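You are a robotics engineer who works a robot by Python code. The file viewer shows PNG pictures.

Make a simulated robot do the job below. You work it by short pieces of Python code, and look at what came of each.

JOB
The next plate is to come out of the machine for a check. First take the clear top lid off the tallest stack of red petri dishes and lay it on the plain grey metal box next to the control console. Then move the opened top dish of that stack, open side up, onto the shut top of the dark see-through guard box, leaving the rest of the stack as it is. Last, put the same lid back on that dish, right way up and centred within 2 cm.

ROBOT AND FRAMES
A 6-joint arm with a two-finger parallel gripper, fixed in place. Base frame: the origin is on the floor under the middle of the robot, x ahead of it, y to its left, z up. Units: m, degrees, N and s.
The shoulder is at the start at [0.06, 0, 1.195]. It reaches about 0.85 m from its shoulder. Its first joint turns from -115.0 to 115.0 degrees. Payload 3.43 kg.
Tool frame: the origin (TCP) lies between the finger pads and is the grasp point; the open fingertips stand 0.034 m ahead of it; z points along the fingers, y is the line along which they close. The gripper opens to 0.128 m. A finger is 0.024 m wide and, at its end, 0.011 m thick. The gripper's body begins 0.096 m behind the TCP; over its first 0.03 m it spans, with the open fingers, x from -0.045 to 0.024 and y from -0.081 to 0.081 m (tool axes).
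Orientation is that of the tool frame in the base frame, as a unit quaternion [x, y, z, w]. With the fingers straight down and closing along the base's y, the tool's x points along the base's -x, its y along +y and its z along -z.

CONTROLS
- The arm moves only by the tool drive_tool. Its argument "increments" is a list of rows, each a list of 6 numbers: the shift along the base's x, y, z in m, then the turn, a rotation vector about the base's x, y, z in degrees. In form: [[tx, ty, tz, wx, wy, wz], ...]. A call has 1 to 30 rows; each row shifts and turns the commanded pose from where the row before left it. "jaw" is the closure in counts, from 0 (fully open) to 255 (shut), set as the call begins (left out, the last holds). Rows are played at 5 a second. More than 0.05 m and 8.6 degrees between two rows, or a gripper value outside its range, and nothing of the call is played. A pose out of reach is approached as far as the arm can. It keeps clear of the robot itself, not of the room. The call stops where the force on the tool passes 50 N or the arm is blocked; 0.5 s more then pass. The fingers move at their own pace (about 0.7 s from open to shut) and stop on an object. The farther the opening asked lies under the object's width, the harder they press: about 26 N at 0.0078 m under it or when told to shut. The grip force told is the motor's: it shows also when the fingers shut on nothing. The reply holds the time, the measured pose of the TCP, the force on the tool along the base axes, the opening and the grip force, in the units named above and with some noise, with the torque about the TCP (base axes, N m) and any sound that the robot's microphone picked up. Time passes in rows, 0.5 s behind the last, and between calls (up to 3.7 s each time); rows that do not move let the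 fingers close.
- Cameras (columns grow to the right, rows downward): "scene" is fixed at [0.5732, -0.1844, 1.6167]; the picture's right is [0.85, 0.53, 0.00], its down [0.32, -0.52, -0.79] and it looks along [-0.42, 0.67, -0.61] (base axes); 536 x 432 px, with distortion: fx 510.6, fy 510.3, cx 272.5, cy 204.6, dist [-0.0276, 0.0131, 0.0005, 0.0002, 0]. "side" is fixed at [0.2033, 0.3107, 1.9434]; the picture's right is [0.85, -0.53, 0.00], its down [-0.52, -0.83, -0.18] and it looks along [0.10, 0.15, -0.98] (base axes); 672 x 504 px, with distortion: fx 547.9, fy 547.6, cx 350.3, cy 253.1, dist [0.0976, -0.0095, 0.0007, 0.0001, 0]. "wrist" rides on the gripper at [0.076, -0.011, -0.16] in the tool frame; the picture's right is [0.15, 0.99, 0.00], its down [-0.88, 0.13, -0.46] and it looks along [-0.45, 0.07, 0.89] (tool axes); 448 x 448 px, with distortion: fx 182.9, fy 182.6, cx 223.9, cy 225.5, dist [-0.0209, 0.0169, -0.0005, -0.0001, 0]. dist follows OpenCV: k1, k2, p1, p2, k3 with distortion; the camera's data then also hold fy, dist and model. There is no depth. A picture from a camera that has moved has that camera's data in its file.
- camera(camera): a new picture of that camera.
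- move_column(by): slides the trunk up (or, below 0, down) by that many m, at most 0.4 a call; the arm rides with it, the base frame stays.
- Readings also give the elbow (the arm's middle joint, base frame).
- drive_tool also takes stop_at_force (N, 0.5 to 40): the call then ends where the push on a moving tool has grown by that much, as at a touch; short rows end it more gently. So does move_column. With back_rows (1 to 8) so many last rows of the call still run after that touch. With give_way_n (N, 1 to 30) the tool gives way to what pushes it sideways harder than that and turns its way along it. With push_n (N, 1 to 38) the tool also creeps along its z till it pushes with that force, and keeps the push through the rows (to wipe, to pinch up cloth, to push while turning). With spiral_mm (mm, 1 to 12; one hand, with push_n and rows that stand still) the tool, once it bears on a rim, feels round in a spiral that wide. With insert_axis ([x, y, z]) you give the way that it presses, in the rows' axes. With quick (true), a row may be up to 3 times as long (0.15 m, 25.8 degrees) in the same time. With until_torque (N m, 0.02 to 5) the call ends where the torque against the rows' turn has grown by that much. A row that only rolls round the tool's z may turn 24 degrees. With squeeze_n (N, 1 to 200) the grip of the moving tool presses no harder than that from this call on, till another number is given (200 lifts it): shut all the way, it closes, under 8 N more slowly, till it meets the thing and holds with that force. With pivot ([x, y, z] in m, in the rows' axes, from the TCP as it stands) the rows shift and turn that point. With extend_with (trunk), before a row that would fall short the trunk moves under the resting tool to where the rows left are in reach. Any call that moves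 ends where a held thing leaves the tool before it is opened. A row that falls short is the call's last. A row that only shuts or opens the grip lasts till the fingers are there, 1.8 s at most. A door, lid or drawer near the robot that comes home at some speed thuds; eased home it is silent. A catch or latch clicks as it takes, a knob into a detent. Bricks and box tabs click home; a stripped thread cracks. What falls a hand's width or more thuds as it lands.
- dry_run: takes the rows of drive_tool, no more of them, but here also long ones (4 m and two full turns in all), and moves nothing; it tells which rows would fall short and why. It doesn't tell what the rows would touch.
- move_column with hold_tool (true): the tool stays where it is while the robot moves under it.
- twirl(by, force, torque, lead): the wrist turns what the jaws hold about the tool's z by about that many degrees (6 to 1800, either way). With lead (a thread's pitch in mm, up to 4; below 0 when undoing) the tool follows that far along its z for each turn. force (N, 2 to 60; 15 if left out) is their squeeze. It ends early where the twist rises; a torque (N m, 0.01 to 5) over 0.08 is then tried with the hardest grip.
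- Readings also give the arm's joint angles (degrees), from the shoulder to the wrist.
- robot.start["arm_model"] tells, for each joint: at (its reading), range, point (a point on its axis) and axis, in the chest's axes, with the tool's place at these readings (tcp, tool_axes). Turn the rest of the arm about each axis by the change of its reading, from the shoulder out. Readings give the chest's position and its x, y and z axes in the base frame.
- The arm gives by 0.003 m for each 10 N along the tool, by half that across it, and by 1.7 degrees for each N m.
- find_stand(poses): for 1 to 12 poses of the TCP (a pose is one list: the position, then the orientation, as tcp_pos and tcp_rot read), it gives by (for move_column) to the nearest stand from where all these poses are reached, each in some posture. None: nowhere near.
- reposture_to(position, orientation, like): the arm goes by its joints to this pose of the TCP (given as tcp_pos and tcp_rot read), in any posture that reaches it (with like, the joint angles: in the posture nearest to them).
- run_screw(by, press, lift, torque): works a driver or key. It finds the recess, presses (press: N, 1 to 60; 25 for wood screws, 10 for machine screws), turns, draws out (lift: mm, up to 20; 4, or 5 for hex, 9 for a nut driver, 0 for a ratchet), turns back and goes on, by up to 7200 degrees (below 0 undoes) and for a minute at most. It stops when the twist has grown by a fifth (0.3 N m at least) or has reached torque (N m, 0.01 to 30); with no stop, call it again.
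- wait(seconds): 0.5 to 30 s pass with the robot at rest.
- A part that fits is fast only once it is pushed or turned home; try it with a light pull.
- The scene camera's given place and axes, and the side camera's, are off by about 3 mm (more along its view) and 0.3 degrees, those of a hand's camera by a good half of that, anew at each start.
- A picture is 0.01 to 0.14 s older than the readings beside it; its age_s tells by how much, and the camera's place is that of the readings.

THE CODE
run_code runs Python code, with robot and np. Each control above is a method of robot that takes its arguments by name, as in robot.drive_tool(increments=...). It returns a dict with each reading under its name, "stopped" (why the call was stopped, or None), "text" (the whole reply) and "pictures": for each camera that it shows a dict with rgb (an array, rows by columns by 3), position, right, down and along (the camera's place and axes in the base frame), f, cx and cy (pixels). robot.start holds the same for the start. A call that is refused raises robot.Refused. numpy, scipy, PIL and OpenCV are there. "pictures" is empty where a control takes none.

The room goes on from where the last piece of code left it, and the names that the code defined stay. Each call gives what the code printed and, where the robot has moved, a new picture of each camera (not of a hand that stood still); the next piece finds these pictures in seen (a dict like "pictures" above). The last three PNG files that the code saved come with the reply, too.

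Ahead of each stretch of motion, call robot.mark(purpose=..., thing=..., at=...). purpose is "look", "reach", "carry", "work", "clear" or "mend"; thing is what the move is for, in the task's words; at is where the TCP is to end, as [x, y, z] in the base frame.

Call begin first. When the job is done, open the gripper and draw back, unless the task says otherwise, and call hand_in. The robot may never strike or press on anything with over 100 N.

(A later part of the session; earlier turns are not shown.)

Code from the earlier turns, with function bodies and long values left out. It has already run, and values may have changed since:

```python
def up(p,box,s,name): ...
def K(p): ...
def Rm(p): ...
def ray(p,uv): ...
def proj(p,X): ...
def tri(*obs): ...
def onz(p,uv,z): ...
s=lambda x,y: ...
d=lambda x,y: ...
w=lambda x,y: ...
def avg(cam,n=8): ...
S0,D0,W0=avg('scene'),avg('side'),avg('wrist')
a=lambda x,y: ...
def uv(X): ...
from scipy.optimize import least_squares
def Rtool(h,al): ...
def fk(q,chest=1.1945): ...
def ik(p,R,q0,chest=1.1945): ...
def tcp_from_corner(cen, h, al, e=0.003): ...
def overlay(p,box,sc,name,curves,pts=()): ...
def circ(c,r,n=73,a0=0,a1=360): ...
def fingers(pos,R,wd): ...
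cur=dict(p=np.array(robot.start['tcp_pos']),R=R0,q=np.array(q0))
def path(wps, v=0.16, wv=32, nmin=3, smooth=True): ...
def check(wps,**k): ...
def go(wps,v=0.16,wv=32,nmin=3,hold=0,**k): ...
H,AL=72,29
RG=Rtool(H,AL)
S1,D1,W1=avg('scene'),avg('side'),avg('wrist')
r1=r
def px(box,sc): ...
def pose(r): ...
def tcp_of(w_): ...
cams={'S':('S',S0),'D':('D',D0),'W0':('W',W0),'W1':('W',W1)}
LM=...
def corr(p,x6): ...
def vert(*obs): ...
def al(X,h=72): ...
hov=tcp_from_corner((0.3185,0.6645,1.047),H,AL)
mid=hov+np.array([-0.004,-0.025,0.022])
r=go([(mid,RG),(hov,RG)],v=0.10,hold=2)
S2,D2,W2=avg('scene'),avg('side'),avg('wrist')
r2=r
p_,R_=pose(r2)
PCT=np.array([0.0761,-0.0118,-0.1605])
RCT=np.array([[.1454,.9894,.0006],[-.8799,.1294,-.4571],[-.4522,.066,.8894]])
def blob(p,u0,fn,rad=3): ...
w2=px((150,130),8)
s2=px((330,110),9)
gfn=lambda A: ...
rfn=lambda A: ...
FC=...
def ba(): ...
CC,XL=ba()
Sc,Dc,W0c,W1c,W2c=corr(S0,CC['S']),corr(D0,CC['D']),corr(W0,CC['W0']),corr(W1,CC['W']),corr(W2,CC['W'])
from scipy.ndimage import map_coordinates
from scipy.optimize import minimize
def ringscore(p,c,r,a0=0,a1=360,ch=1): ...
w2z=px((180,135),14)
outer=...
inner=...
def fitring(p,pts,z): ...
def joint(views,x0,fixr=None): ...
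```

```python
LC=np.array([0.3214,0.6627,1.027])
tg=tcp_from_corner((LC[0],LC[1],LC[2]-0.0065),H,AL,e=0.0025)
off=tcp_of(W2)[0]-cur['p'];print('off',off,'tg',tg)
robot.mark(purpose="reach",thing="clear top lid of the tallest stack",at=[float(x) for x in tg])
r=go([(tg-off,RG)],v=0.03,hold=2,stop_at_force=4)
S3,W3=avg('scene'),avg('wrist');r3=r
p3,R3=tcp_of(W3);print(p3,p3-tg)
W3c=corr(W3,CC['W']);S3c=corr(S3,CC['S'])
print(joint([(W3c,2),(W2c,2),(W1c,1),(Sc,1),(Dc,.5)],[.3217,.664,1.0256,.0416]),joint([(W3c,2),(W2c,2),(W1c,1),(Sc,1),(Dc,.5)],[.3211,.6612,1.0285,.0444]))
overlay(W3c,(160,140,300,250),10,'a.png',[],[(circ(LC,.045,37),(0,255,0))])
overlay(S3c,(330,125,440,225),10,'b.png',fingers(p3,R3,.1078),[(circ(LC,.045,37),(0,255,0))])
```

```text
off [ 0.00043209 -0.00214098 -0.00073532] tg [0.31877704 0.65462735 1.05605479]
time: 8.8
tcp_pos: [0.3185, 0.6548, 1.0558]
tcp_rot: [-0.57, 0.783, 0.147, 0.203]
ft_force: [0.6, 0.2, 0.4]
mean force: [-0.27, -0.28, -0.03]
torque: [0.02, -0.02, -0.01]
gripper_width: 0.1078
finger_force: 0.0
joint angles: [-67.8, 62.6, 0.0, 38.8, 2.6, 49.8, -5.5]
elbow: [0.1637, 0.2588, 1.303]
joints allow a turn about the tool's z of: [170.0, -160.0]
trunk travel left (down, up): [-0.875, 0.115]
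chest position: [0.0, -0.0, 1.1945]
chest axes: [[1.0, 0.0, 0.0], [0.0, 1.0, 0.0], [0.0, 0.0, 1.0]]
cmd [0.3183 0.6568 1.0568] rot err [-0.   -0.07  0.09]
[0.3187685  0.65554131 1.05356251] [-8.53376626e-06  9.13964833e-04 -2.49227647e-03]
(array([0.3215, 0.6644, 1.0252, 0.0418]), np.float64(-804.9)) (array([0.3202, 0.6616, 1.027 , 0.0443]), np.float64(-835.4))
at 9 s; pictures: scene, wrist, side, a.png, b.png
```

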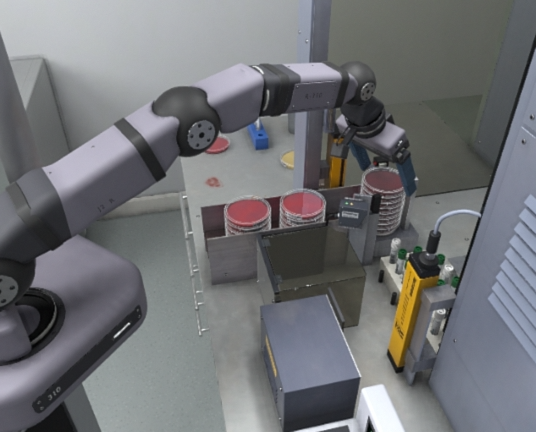

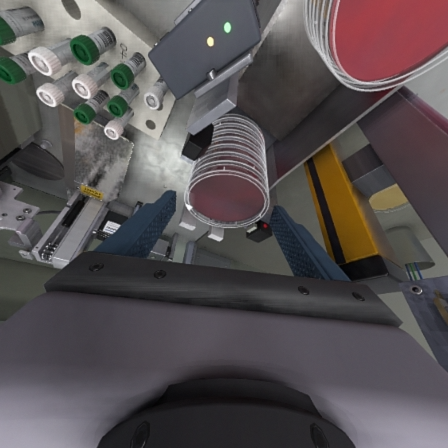

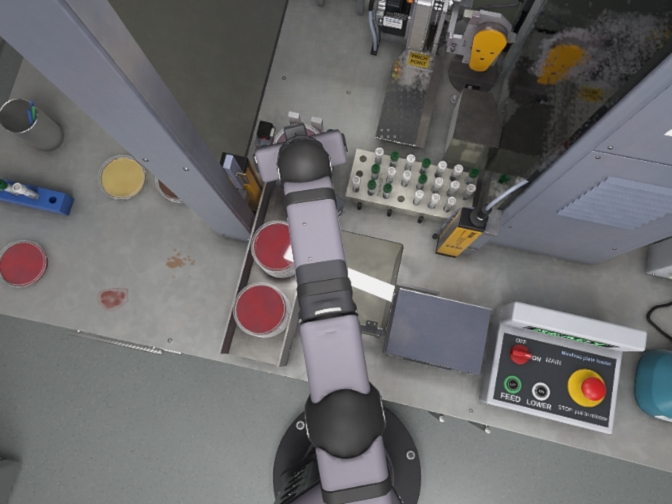

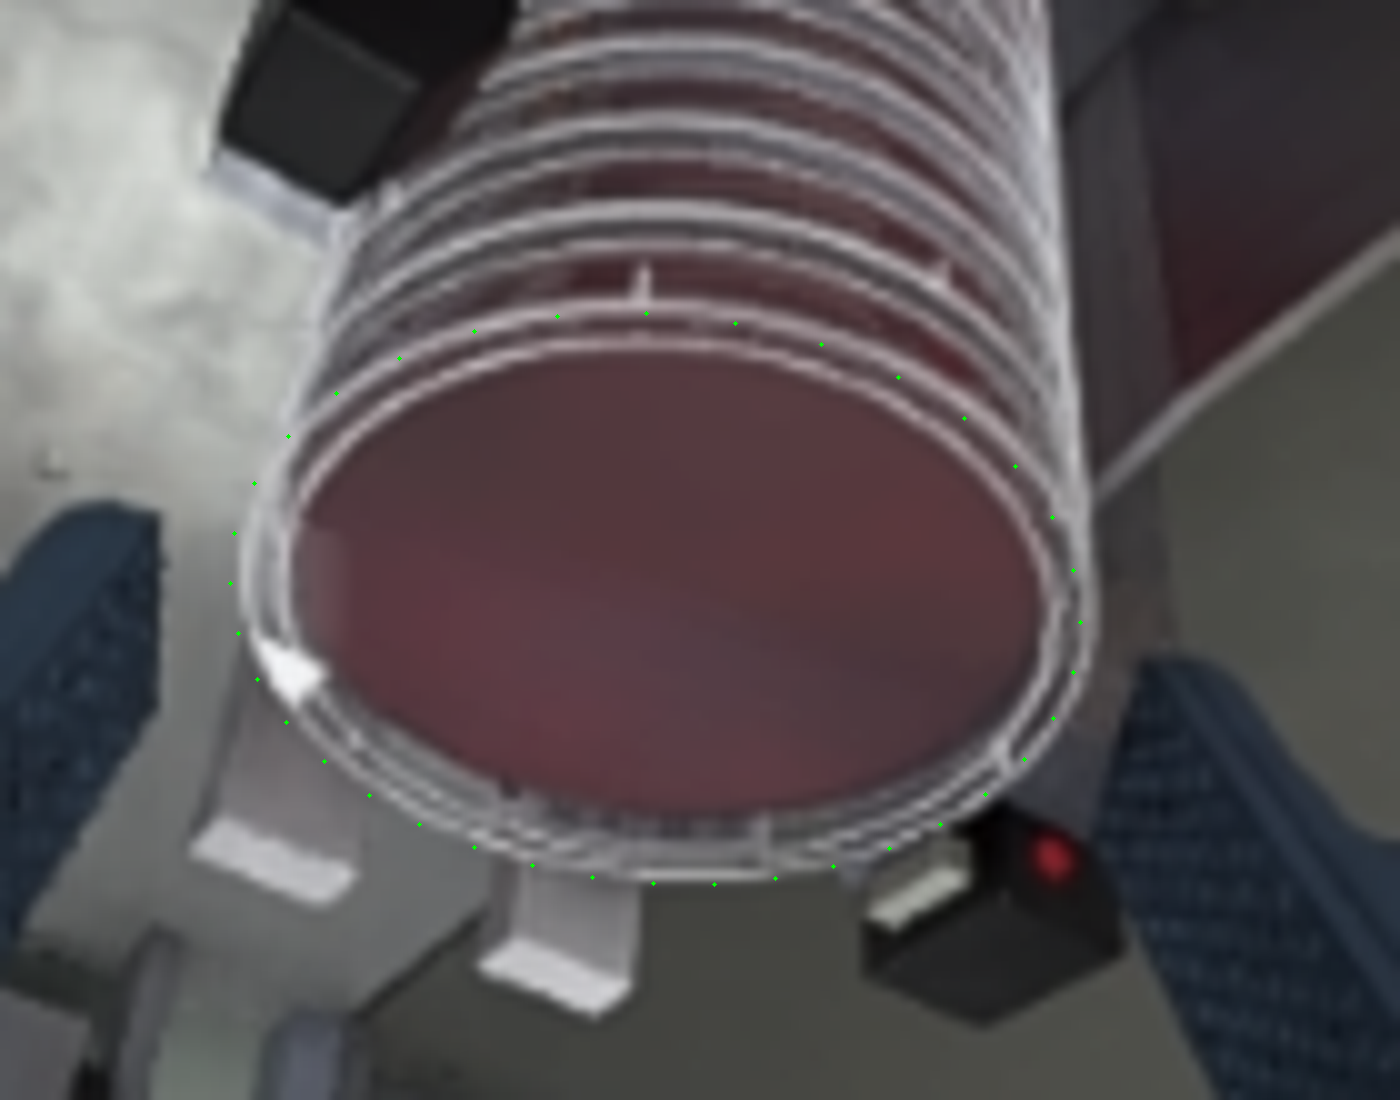

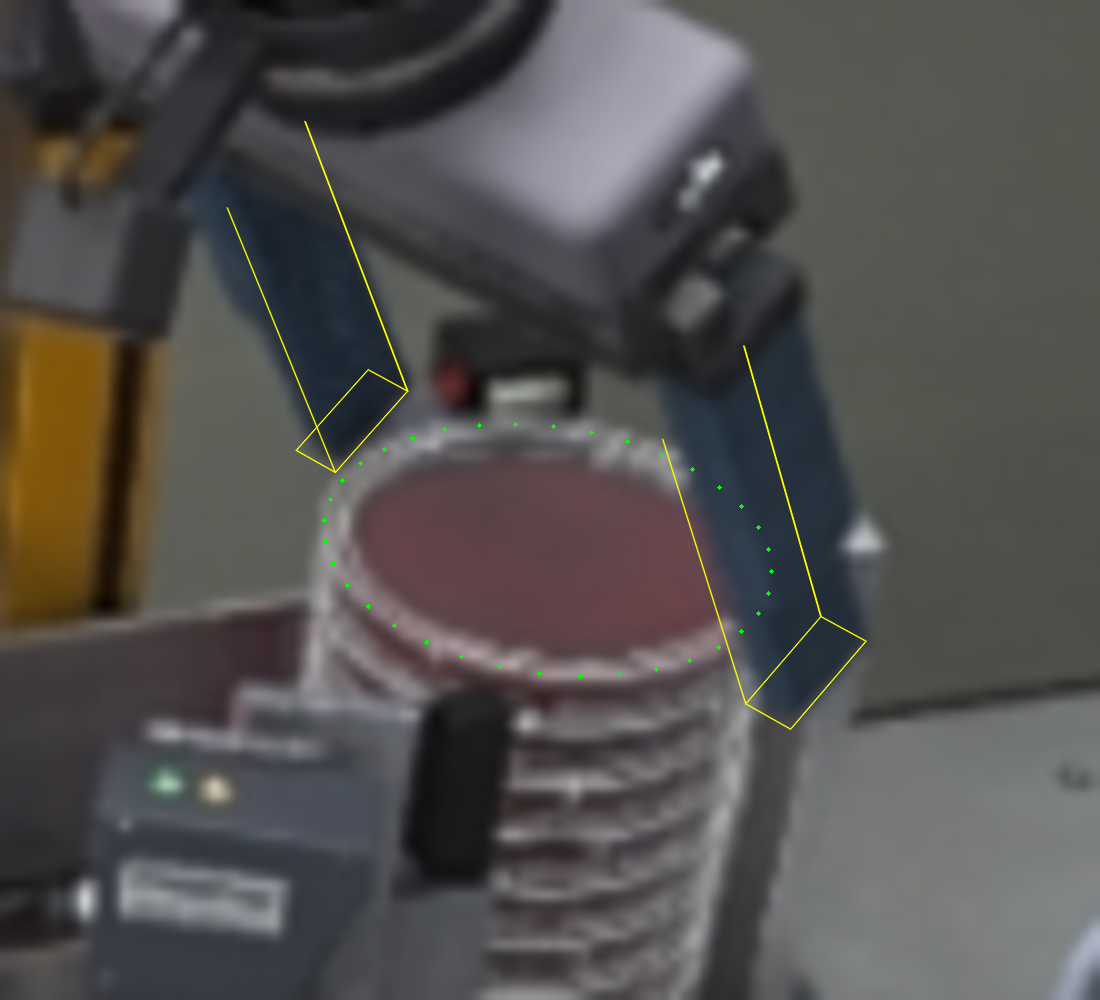

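```python
def wcam(w_,p_,R_):
    q=dict(w_);q['position']=p_+R_@PCT;q['right'],q['down'],q['along']=RCT@R_.T;return corr(q,CC['W'])
def rel(c,p_,R_):
    f=R_[:,2].copy();f[2]=0;f/=np.linalg.norm(f);l=np.array([-f[1],f[0],0]);dd=np.array(c[:3])-(p_+R_@np.array([.012,0,.034]))
    return 'ahead of corner %.1f left %.1f above corner %.1f mm'%(dd@f*1e3,dd@l*1e3,dd[2]*1e3)
p3,R3=np.array(r3['tcp_pos']),RG
W3c=wcam(W3,p3,R3)
for x0,rr_ in (([.3217,.664,1.0256,.0416],(.041,.0416,.042)),([.3205,.6612,1.0275,.0444],(.044,.0445,.045))):
    for r_ in rr_:
        x,sc_=joint([(W3c,1)],x0,fixr=r_);print(r_,x[:3],sc_,rel(x,p3,R3))
W2c=wcam(W2,np.array(r2['tcp_pos']),RG);W1c=wcam(W1,*pose(r1))
print(joint([(W3c,2),(W2c,2),(W1c,1),(Sc,1),(Dc,.5)],[.3217,.664,1.0256,.0416]),joint([(W3c,2),(W2c,2),(W1c,1),(Sc,1),(Dc,.5)],[.3211,.6612,1.0285,.0444]))
overlay(W3c,(160,140,300,250),10,'a.png',fingers(p3,R3,.1078),[(circ(LC,.045,37),(0,255,0))])
```

```text
0.041 [0.3199 0.6619 1.0283] -134.3 ahead of corner 1.2 left 0.9 above corner 8.1 mm
0.0416 [0.3204 0.6641 1.0264] -134.3 ahead of corner 3.4 left 1.1 above corner 6.2 mm
0.042 [0.3207 0.6655 1.0251] -134.3 ahead of corner 4.9 left 1.2 above corner 4.9 mm
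0.044 [0.3192 0.6594 1.0305] -144.3 ahead of corner -1.4 left 0.8 above corner 10.3 mm
0.0445 [0.3196 0.661  1.0291] -144.3 ahead of corner 0.2 left 0.9 above corner 8.9 mm
0.045 [0.32   0.6626 1.0276] -144.3 ahead of corner 1.9 left 1.0 above corner 7.4 mm
(array([0.3212, 0.664 , 1.0264, 0.0417]), np.float64(-802.0)) (array([0.3206, 0.662 , 1.028 , 0.0447]), np.float64(-841.4))
at 9 s; pictures: a.png
```

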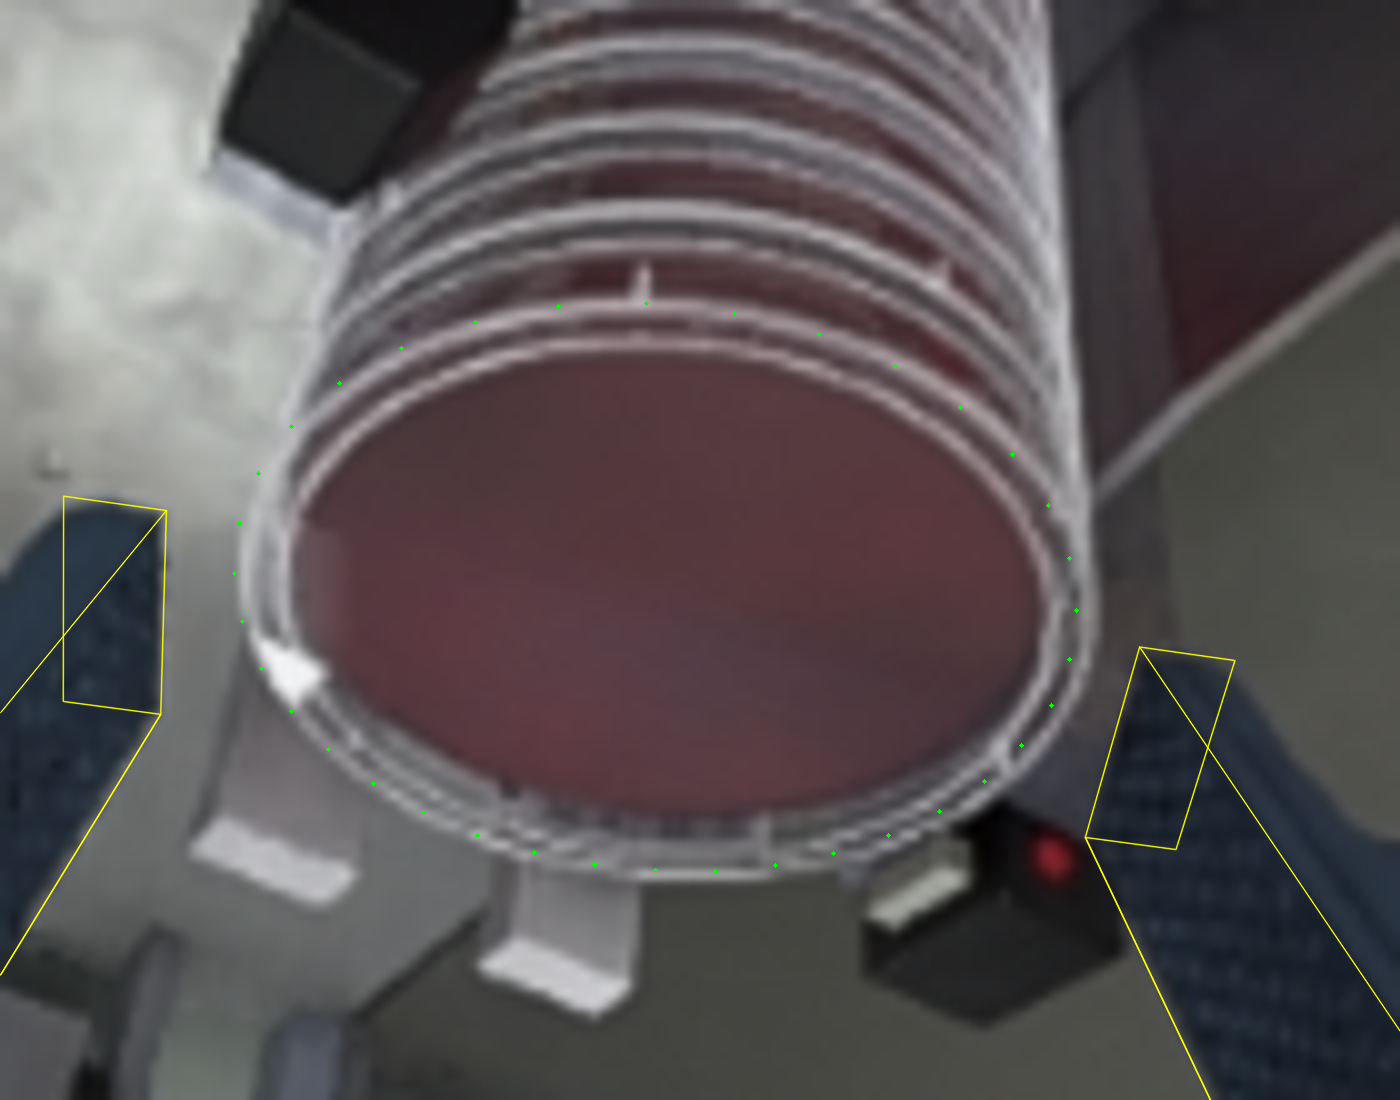

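```python
Fh=np.array([np.cos(np.radians(H)),np.sin(np.radians(H)),0]);Lh=np.array([-Fh[1],Fh[0],0]);Z=np.array([0,0,1.])
t=cur['p']+0.001*Lh-0.0007*Fh
robot.mark(purpose="reach",thing="clear top lid of the tallest stack",at=[float(x) for x in t])
r=go([(t,RG)],nmin=2,hold=6,jaw=255,squeeze_n=6)
S4,W4=avg('scene',4),avg('wrist',4);r4=r
up(W4,(160,140,300,250),10,'a.png');up(S4,(330,125,440,225),10,'b.png')
```

```text
time: 12.0
tcp_pos: [0.3169, 0.6557, 1.0557]
tcp_rot: [-0.569, 0.783, 0.147, 0.203]
ft_force: [-0.5, -0.6, 0.4]
mean force: [0.09, -0.21, 0.08]
torque: [0.0, 0.01, -0.01]
gripper_width: 0.0904
finger_force: 7.0
joint angles: [-67.9, 62.5, 0.0, 39.0, 2.5, 49.7, -5.3]
elbow: [0.1635, 0.2572, 1.3001]
joints allow a turn about the tool's z of: [170.0, -160.0]
trunk travel left (down, up): [-0.875, 0.115]
chest position: [0.0, -0.0, 1.1945]
chest axes: [[1.0, 0.0, 0.0], [0.0, 1.0, 0.0], [0.0, 0.0, 1.0]]
cmd [0.3172 0.6564 1.0568] rot err [ 0.02 -0.06 -0.  ]
at 12 s; pictures: scene, wrist, side, a.png, b.png
```

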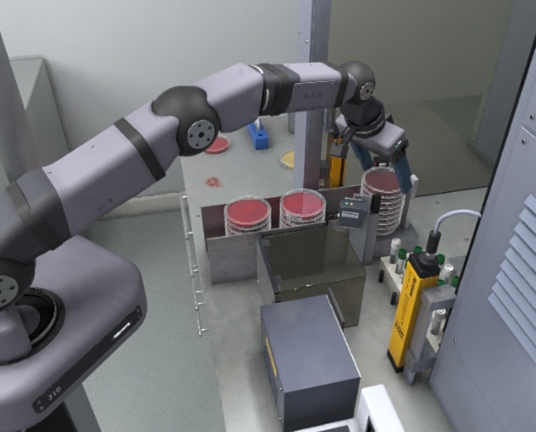

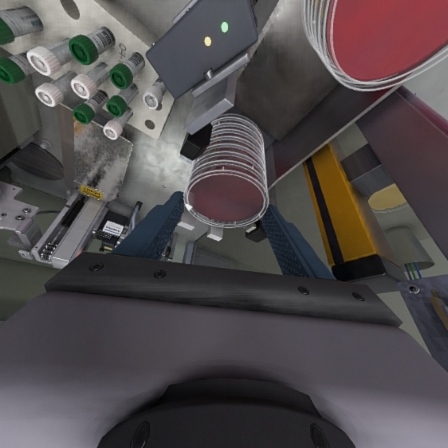

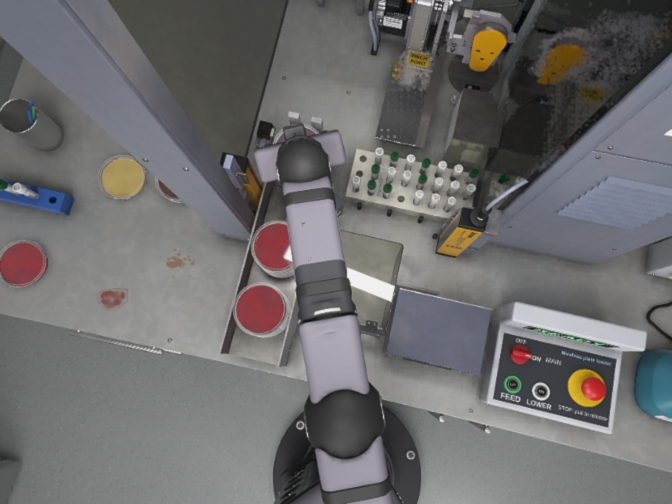

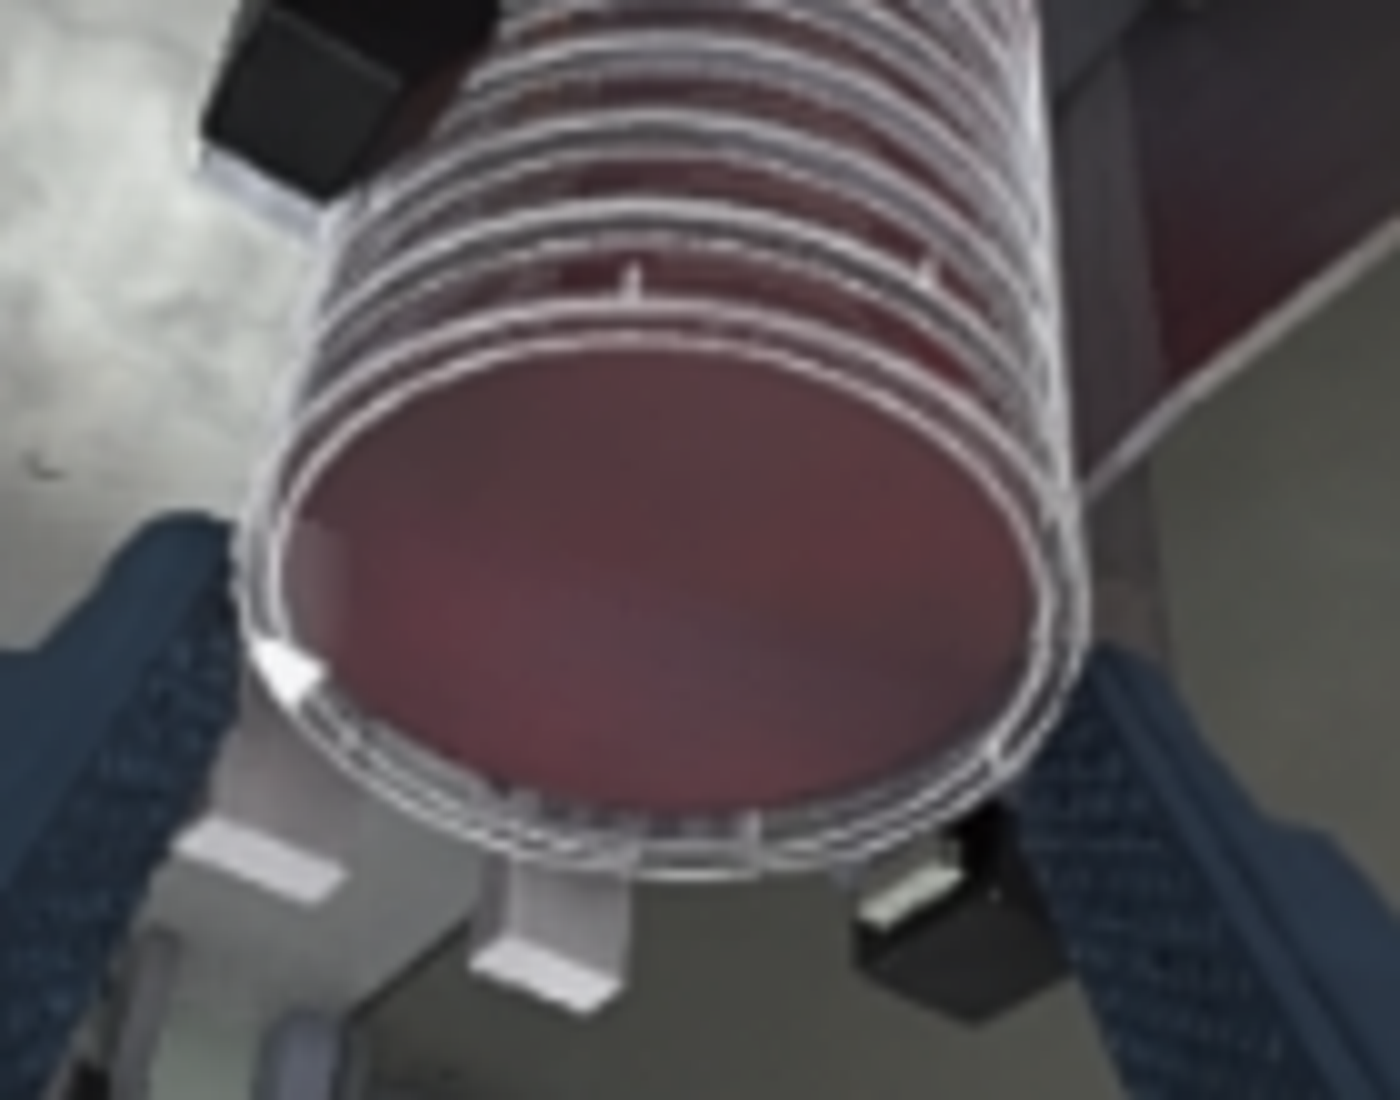

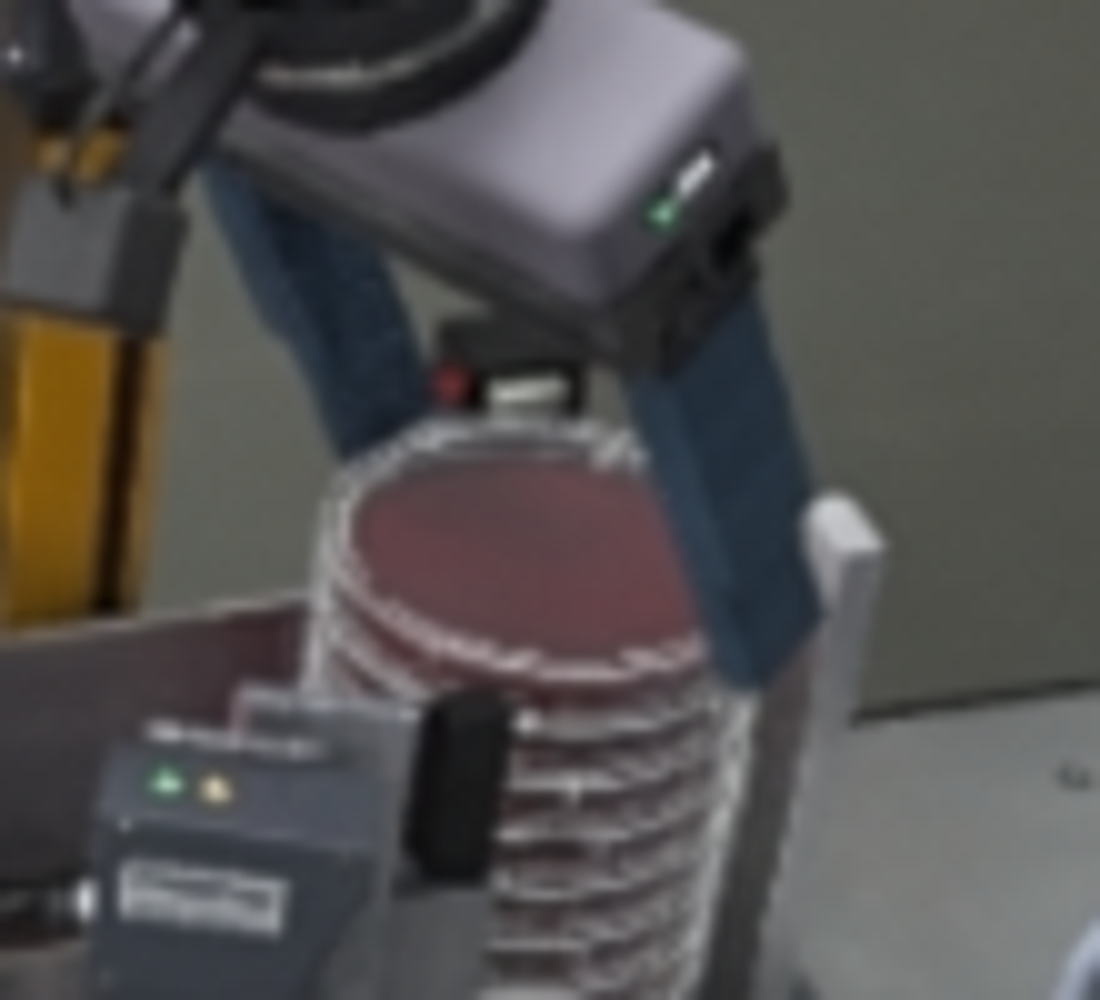

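```python
robot.mark(purpose="carry",thing="clear top lid",at=[0.357,0.26,1.008])
t=cur['p']+0.032*Z-0.001*Fh
r=go([(t,RG)],v=0.05)
S5,W5=avg('scene',4),avg('wrist',4);r5=r
up(W5,(160,110,300,250),9,'a.png');up(S5,(330,115,440,225),10,'b.png')
print('console',tri((Sc,s(728,1115)),(Dc,(513.5,315))),tri((Sc,s(810,1098)),(Dc,(514,304))))
up(D1,(370,270,660,440),4,'c.png')
```

```text
time: 13.4
tcp_pos: [0.3172, 0.6551, 1.0889]
tcp_rot: [-0.569, 0.783, 0.147, 0.203]
ft_force: [0.8, 0.9, -0.3]
torque: [0.04, -0.01, -0.01]
gripper_width: 0.0904
finger_force: 7.3
joint angles: [-67.9, 61.5, 0.0, 34.8, 2.3, 54.9, -4.9]
elbow: [0.1646, 0.2579, 1.3064]
joints allow a turn about the tool's z of: [170.0, -160.0]
trunk travel left (down, up): [-0.875, 0.115]
chest position: [0.0001, -0.0, 1.1945]
chest axes: [[1.0, 0.0, -0.0001], [0.0, 1.0, 0.0], [0.0001, 0.0, 1.0]]
cmd [0.3169 0.6555 1.0888] rot err [ 0.02 -0.06 -0.  ]
console (array([0.4741, 0.2207, 0.9957]), [array([ 2.8, -0.3]), array([-1.,  2.])]) (array([0.4909, 0.2381, 0.9954]), [array([-1.3,  0.1]), array([ 0.5, -0.9])])
at 13 s; pictures: scene, wrist, side, a.png, b.png, c.png
```

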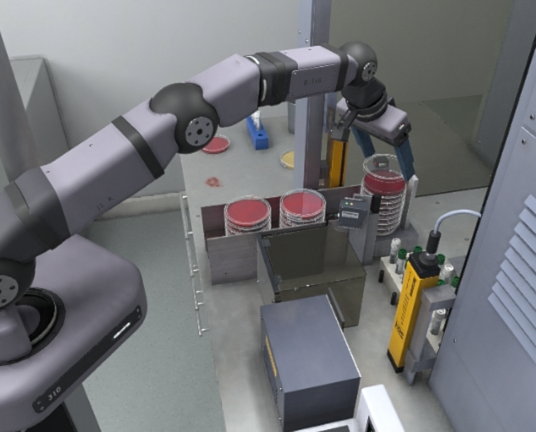

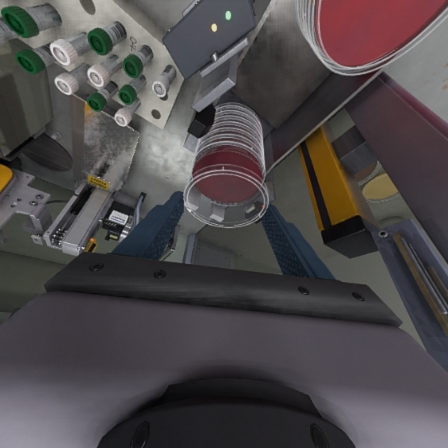

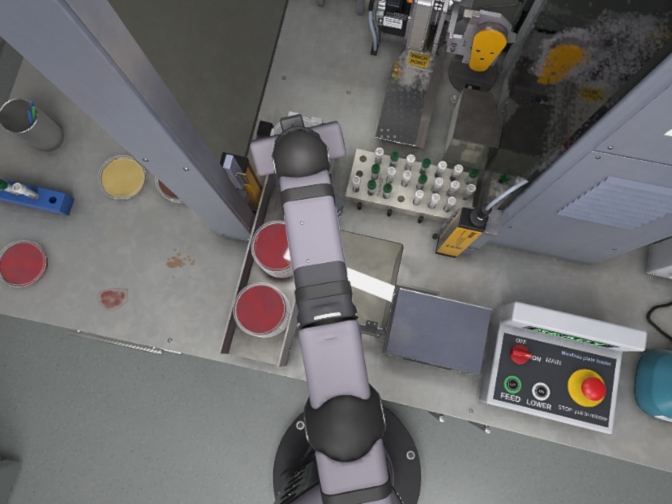

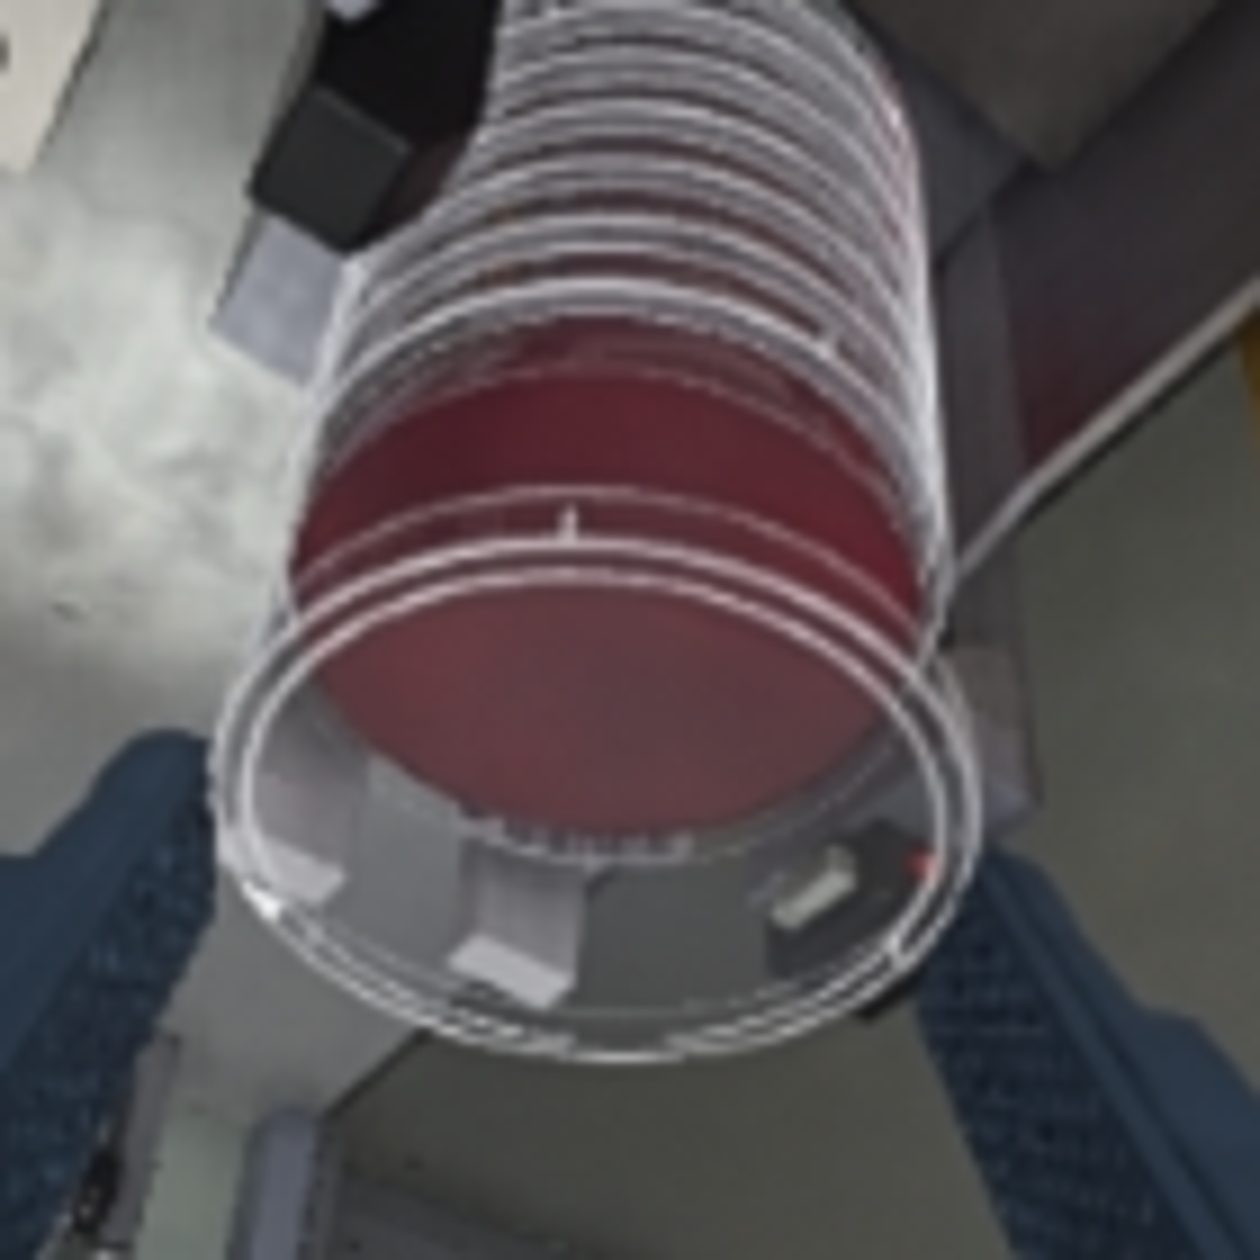

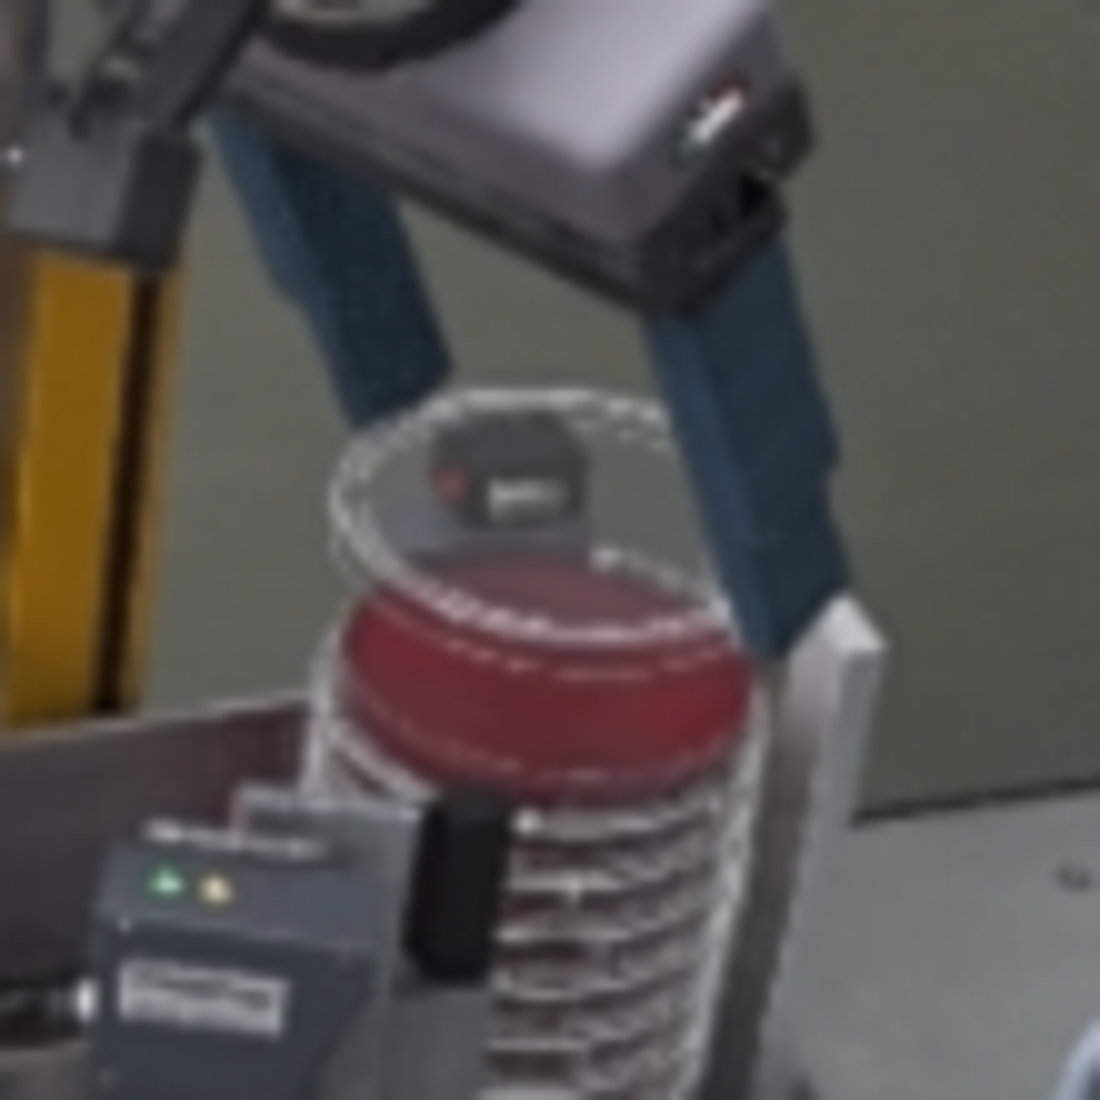

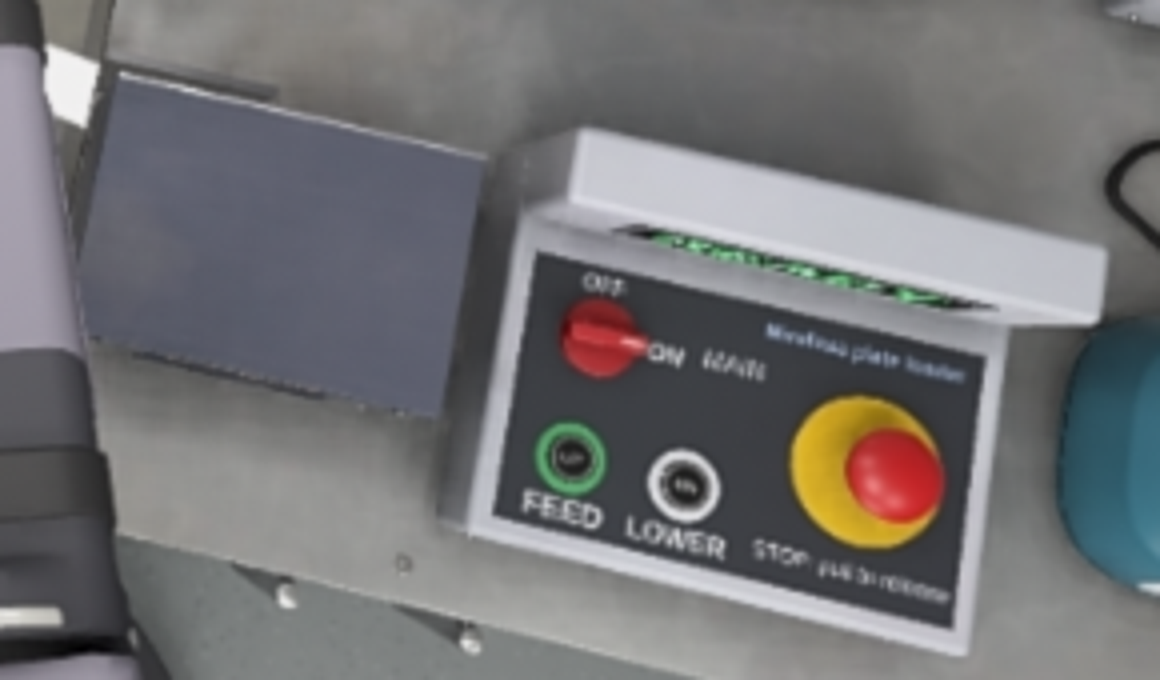

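```python
p5=np.array(r5['tcp_pos']);W5c=wcam(W5,p5,RG);S5c=corr(S5,CC['S']);w5=px((160,110),9)
x,sc_=joint([(W5c,1)],[.3200,.6622,1.060,.045],fixr=.045);print('lid top',x,rel(x,p5,RG));LT=x[:3]
def zfit(p,pts,cxy,r):
    def f(z):
        X=np.array([ray(p,u_)[0]+ray(p,u_)[1]*(z[0]-p['position'][2])/ray(p,u_)[1][2] for u_ in pts]);return np.hypot(X[:,0]-cxy[0],X[:,1]-cxy[1])-r
    s_=least_squares(f,[1.03]);return s_.x[0].round(4),(s_.fun*1e3).round(1)
sk=[w5(*q) for q in [(570,489),(400,527),(750,522),(860,580),(620,1013),(720,1000)]]
for r_ in (.0445,.045,.0455):print('skirt',r_,zfit(W5c,sk,LT,r_))
rim=[w5(*q) for q in [(600,368),(450,397),(750,398),(850,470),(600,862),(700,856),(830,790),(380,785)]]
for z in (1.023,1.025,1.027): print(z,fitring(W5c,rim,z))
# agar outline
def redmask(p): A=p['f32'];return (A[...,0]-A[...,1])
GC=(XL['g1']+XL['g2']+XL['g3']+XL['g4'])/4;print('grey centre',GC)
for q in [(120,72),(487,157),(437,415),(65,330)]: print(onz(Dc,px((370,270),4)(*q),.972))
pl=tcp_from_corner((GC[0],GC[1],.972),H,AL,e=0.002);print(pl)
wp=[(cur['p']-0.04*Fh+0.02*Z-0.004*Lh,RG),((0.303,0.53,1.115),RG),((0.335,0.36,1.085),RG),(pl+[-0.003,0.012,0.04],RG),(pl+0.02*Z,RG)]
check(wp,v=0.14)
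```

```text
lid top [0.3194 0.6629 1.0605 0.0448] ahead of corner 2.1 left 0.3 above corner 7.2 mm
skirt 0.0445 (np.float64(1.0526), array([0.9, 0.2, 0.5, 0.5, 1. , 0.1]))
skirt 0.045 (np.float64(1.0526), array([ 0.4, -0.3,  0. , -0. ,  0.5, -0.4]))
skirt 0.0455 (np.float64(1.0526), array([-0.1, -0.8, -0.5, -0.5,  0. , -0.9]))
1.023 (array([0.32169442, 0.66614533, 0.04287931]), np.float64(0.0005292446927938482))
1.025 (array([0.32123853, 0.66436124, 0.04236817]), np.float64(0.0005229359822053138))
1.027 (array([0.32078264, 0.66257715, 0.04185704]), np.float64(0.0005166272716167783))
grey centre [0.36006922 0.26833129 0.97197536]
[0.3436 0.3657 0.972 ]
[0.4583 0.2492 0.972 ]
[0.3766 0.1711 0.972 ]
[0.2618 0.2849 0.972 ]
[0.35760076 0.26073417 1.00755479]
[0.315 0.649 1.092] [-68.  58.   0.  40.   3.  53.  -5.] 0.0
[0.312 0.633 1.1  ] [-67.  52.   0.  50.   3.  49.  -6.] 0.0
[0.308 0.612 1.109] [-67.  46.   0.  60.   3.  46.  -7.] 0.0
[0.307 0.589 1.111] [-66.  40.   0.  69.   4.  42.  -8.] 0.0
[0.305 0.565 1.112] [-65.  36.   0.  77.   5.  39. -10.] 0.0
[0.304 0.542 1.114] [-64.  31.   0.  84.   6.  36. -12.] 0.0
[0.305 0.519 1.113] [-63.  28.   0.  90.   8.  34. -15.] 0.0
[0.309 0.496 1.109] [-61.  25.   0.  95.  10.  32. -18.] 0.0
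[0.314 0.473 1.105] [-59.  22.   0. 101.  13.  30. -23.] 0.0
[0.318 0.45  1.101] [-57.  19.   0. 105.  16.  28. -27.] 0.0
[0.322 0.428 1.097] [-54.  17.   0. 110.  19.  27. -33.] 0.0
[0.327 0.405 1.093] [-52.  15.   0. 114.  23.  26. -39.] 0.0
[0.331 0.382 1.089] [-49.  13.   0. 117.  27.  25. -45.] 0.0
[0.335 0.359 1.085] [-46.  11.   0. 121.  30.  25. -51.] 0.0
[0.34  0.338 1.076] [-43.  10.   0. 124.  35.  24. -59.] 0.0
[0.345 0.317 1.067] [-39.  10.   0. 127.  40.  24. -67.] 0.0
[0.349 0.296 1.057] [-36.   9.   0. 129.  45.  24. -76.] 0.0
[0.354 0.275 1.048] [-32.  10.   0. 131.  50.  24. -84.] 0.0
[0.357 0.265 1.034] [-30.  11.   0. 133.  56.  23. -92.] 0.0
[0.358 0.261 1.028] [-29.  12.   0. 133.  59.  23. -96.] 0.0
every row is in reach
at 13 s; pictures: scene, wrist, side
```

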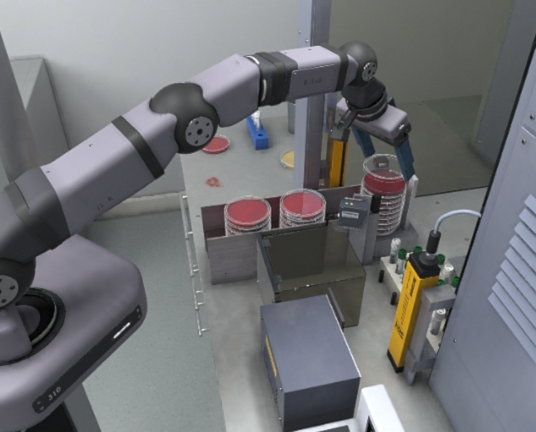

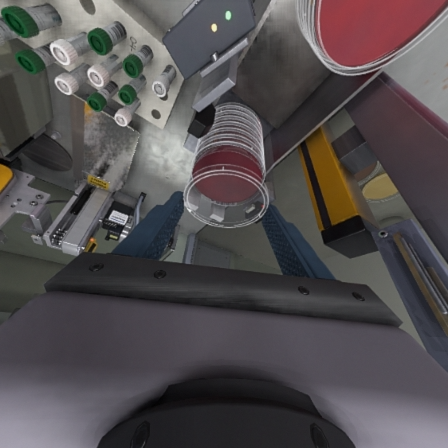

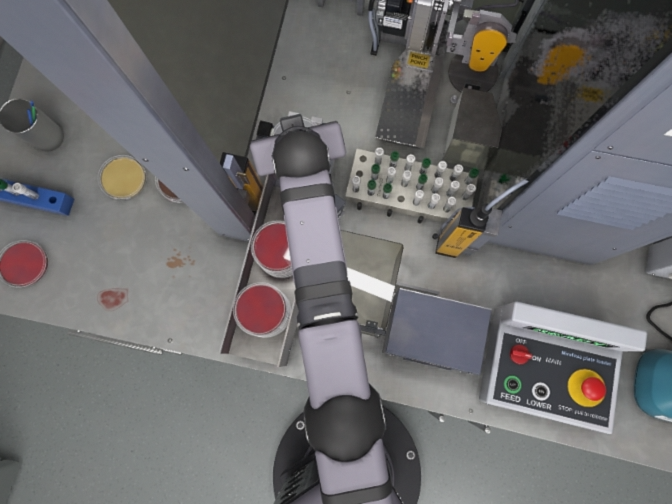

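```python
robot.mark(purpose="carry",thing="clear top lid onto the grey metal box",at=[float(x) for x in pl])
wp[-1]=(pl+0.012*Z,RG)
r=go(wp,v=0.14,hold=1)
S6,W6,D6=avg('scene',4),avg('wrist',4),avg('side',4);r6=r
up(W6,(130,110,330,270),6,'a.png');up(S6,(230,250,400,432),6,'b.png')
```

```text
time: 17.9
tcp_pos: [0.3583, 0.2614, 1.0186]
tcp_rot: [-0.569, 0.783, 0.146, 0.203]
ft_force: [0.4, 0.4, -1.5]
torque: [-0.01, 0.0, 0.0]
gripper_width: 0.0904
finger_force: 7.0
joint angles: [-29.1, 14.1, 0.0, 133.3, 62.3, 21.8, -99.7]
elbow: [0.1521, 0.052, 1.4765]
joints allow a turn about the tool's z of: [270.0, -70.0]
trunk travel left (down, up): [-0.875, 0.115]
chest position: [0.0, -0.0, 1.1945]
chest axes: [[1.0, 0.0, 0.0], [0.0, 1.0, 0.0], [0.0, 0.0, 1.0]]
cmd [0.3576 0.2607 1.0196] rot err [-0.07 -0.12 -0.02]
at 18 s; pictures: scene, wrist, side, a.png, b.png
```

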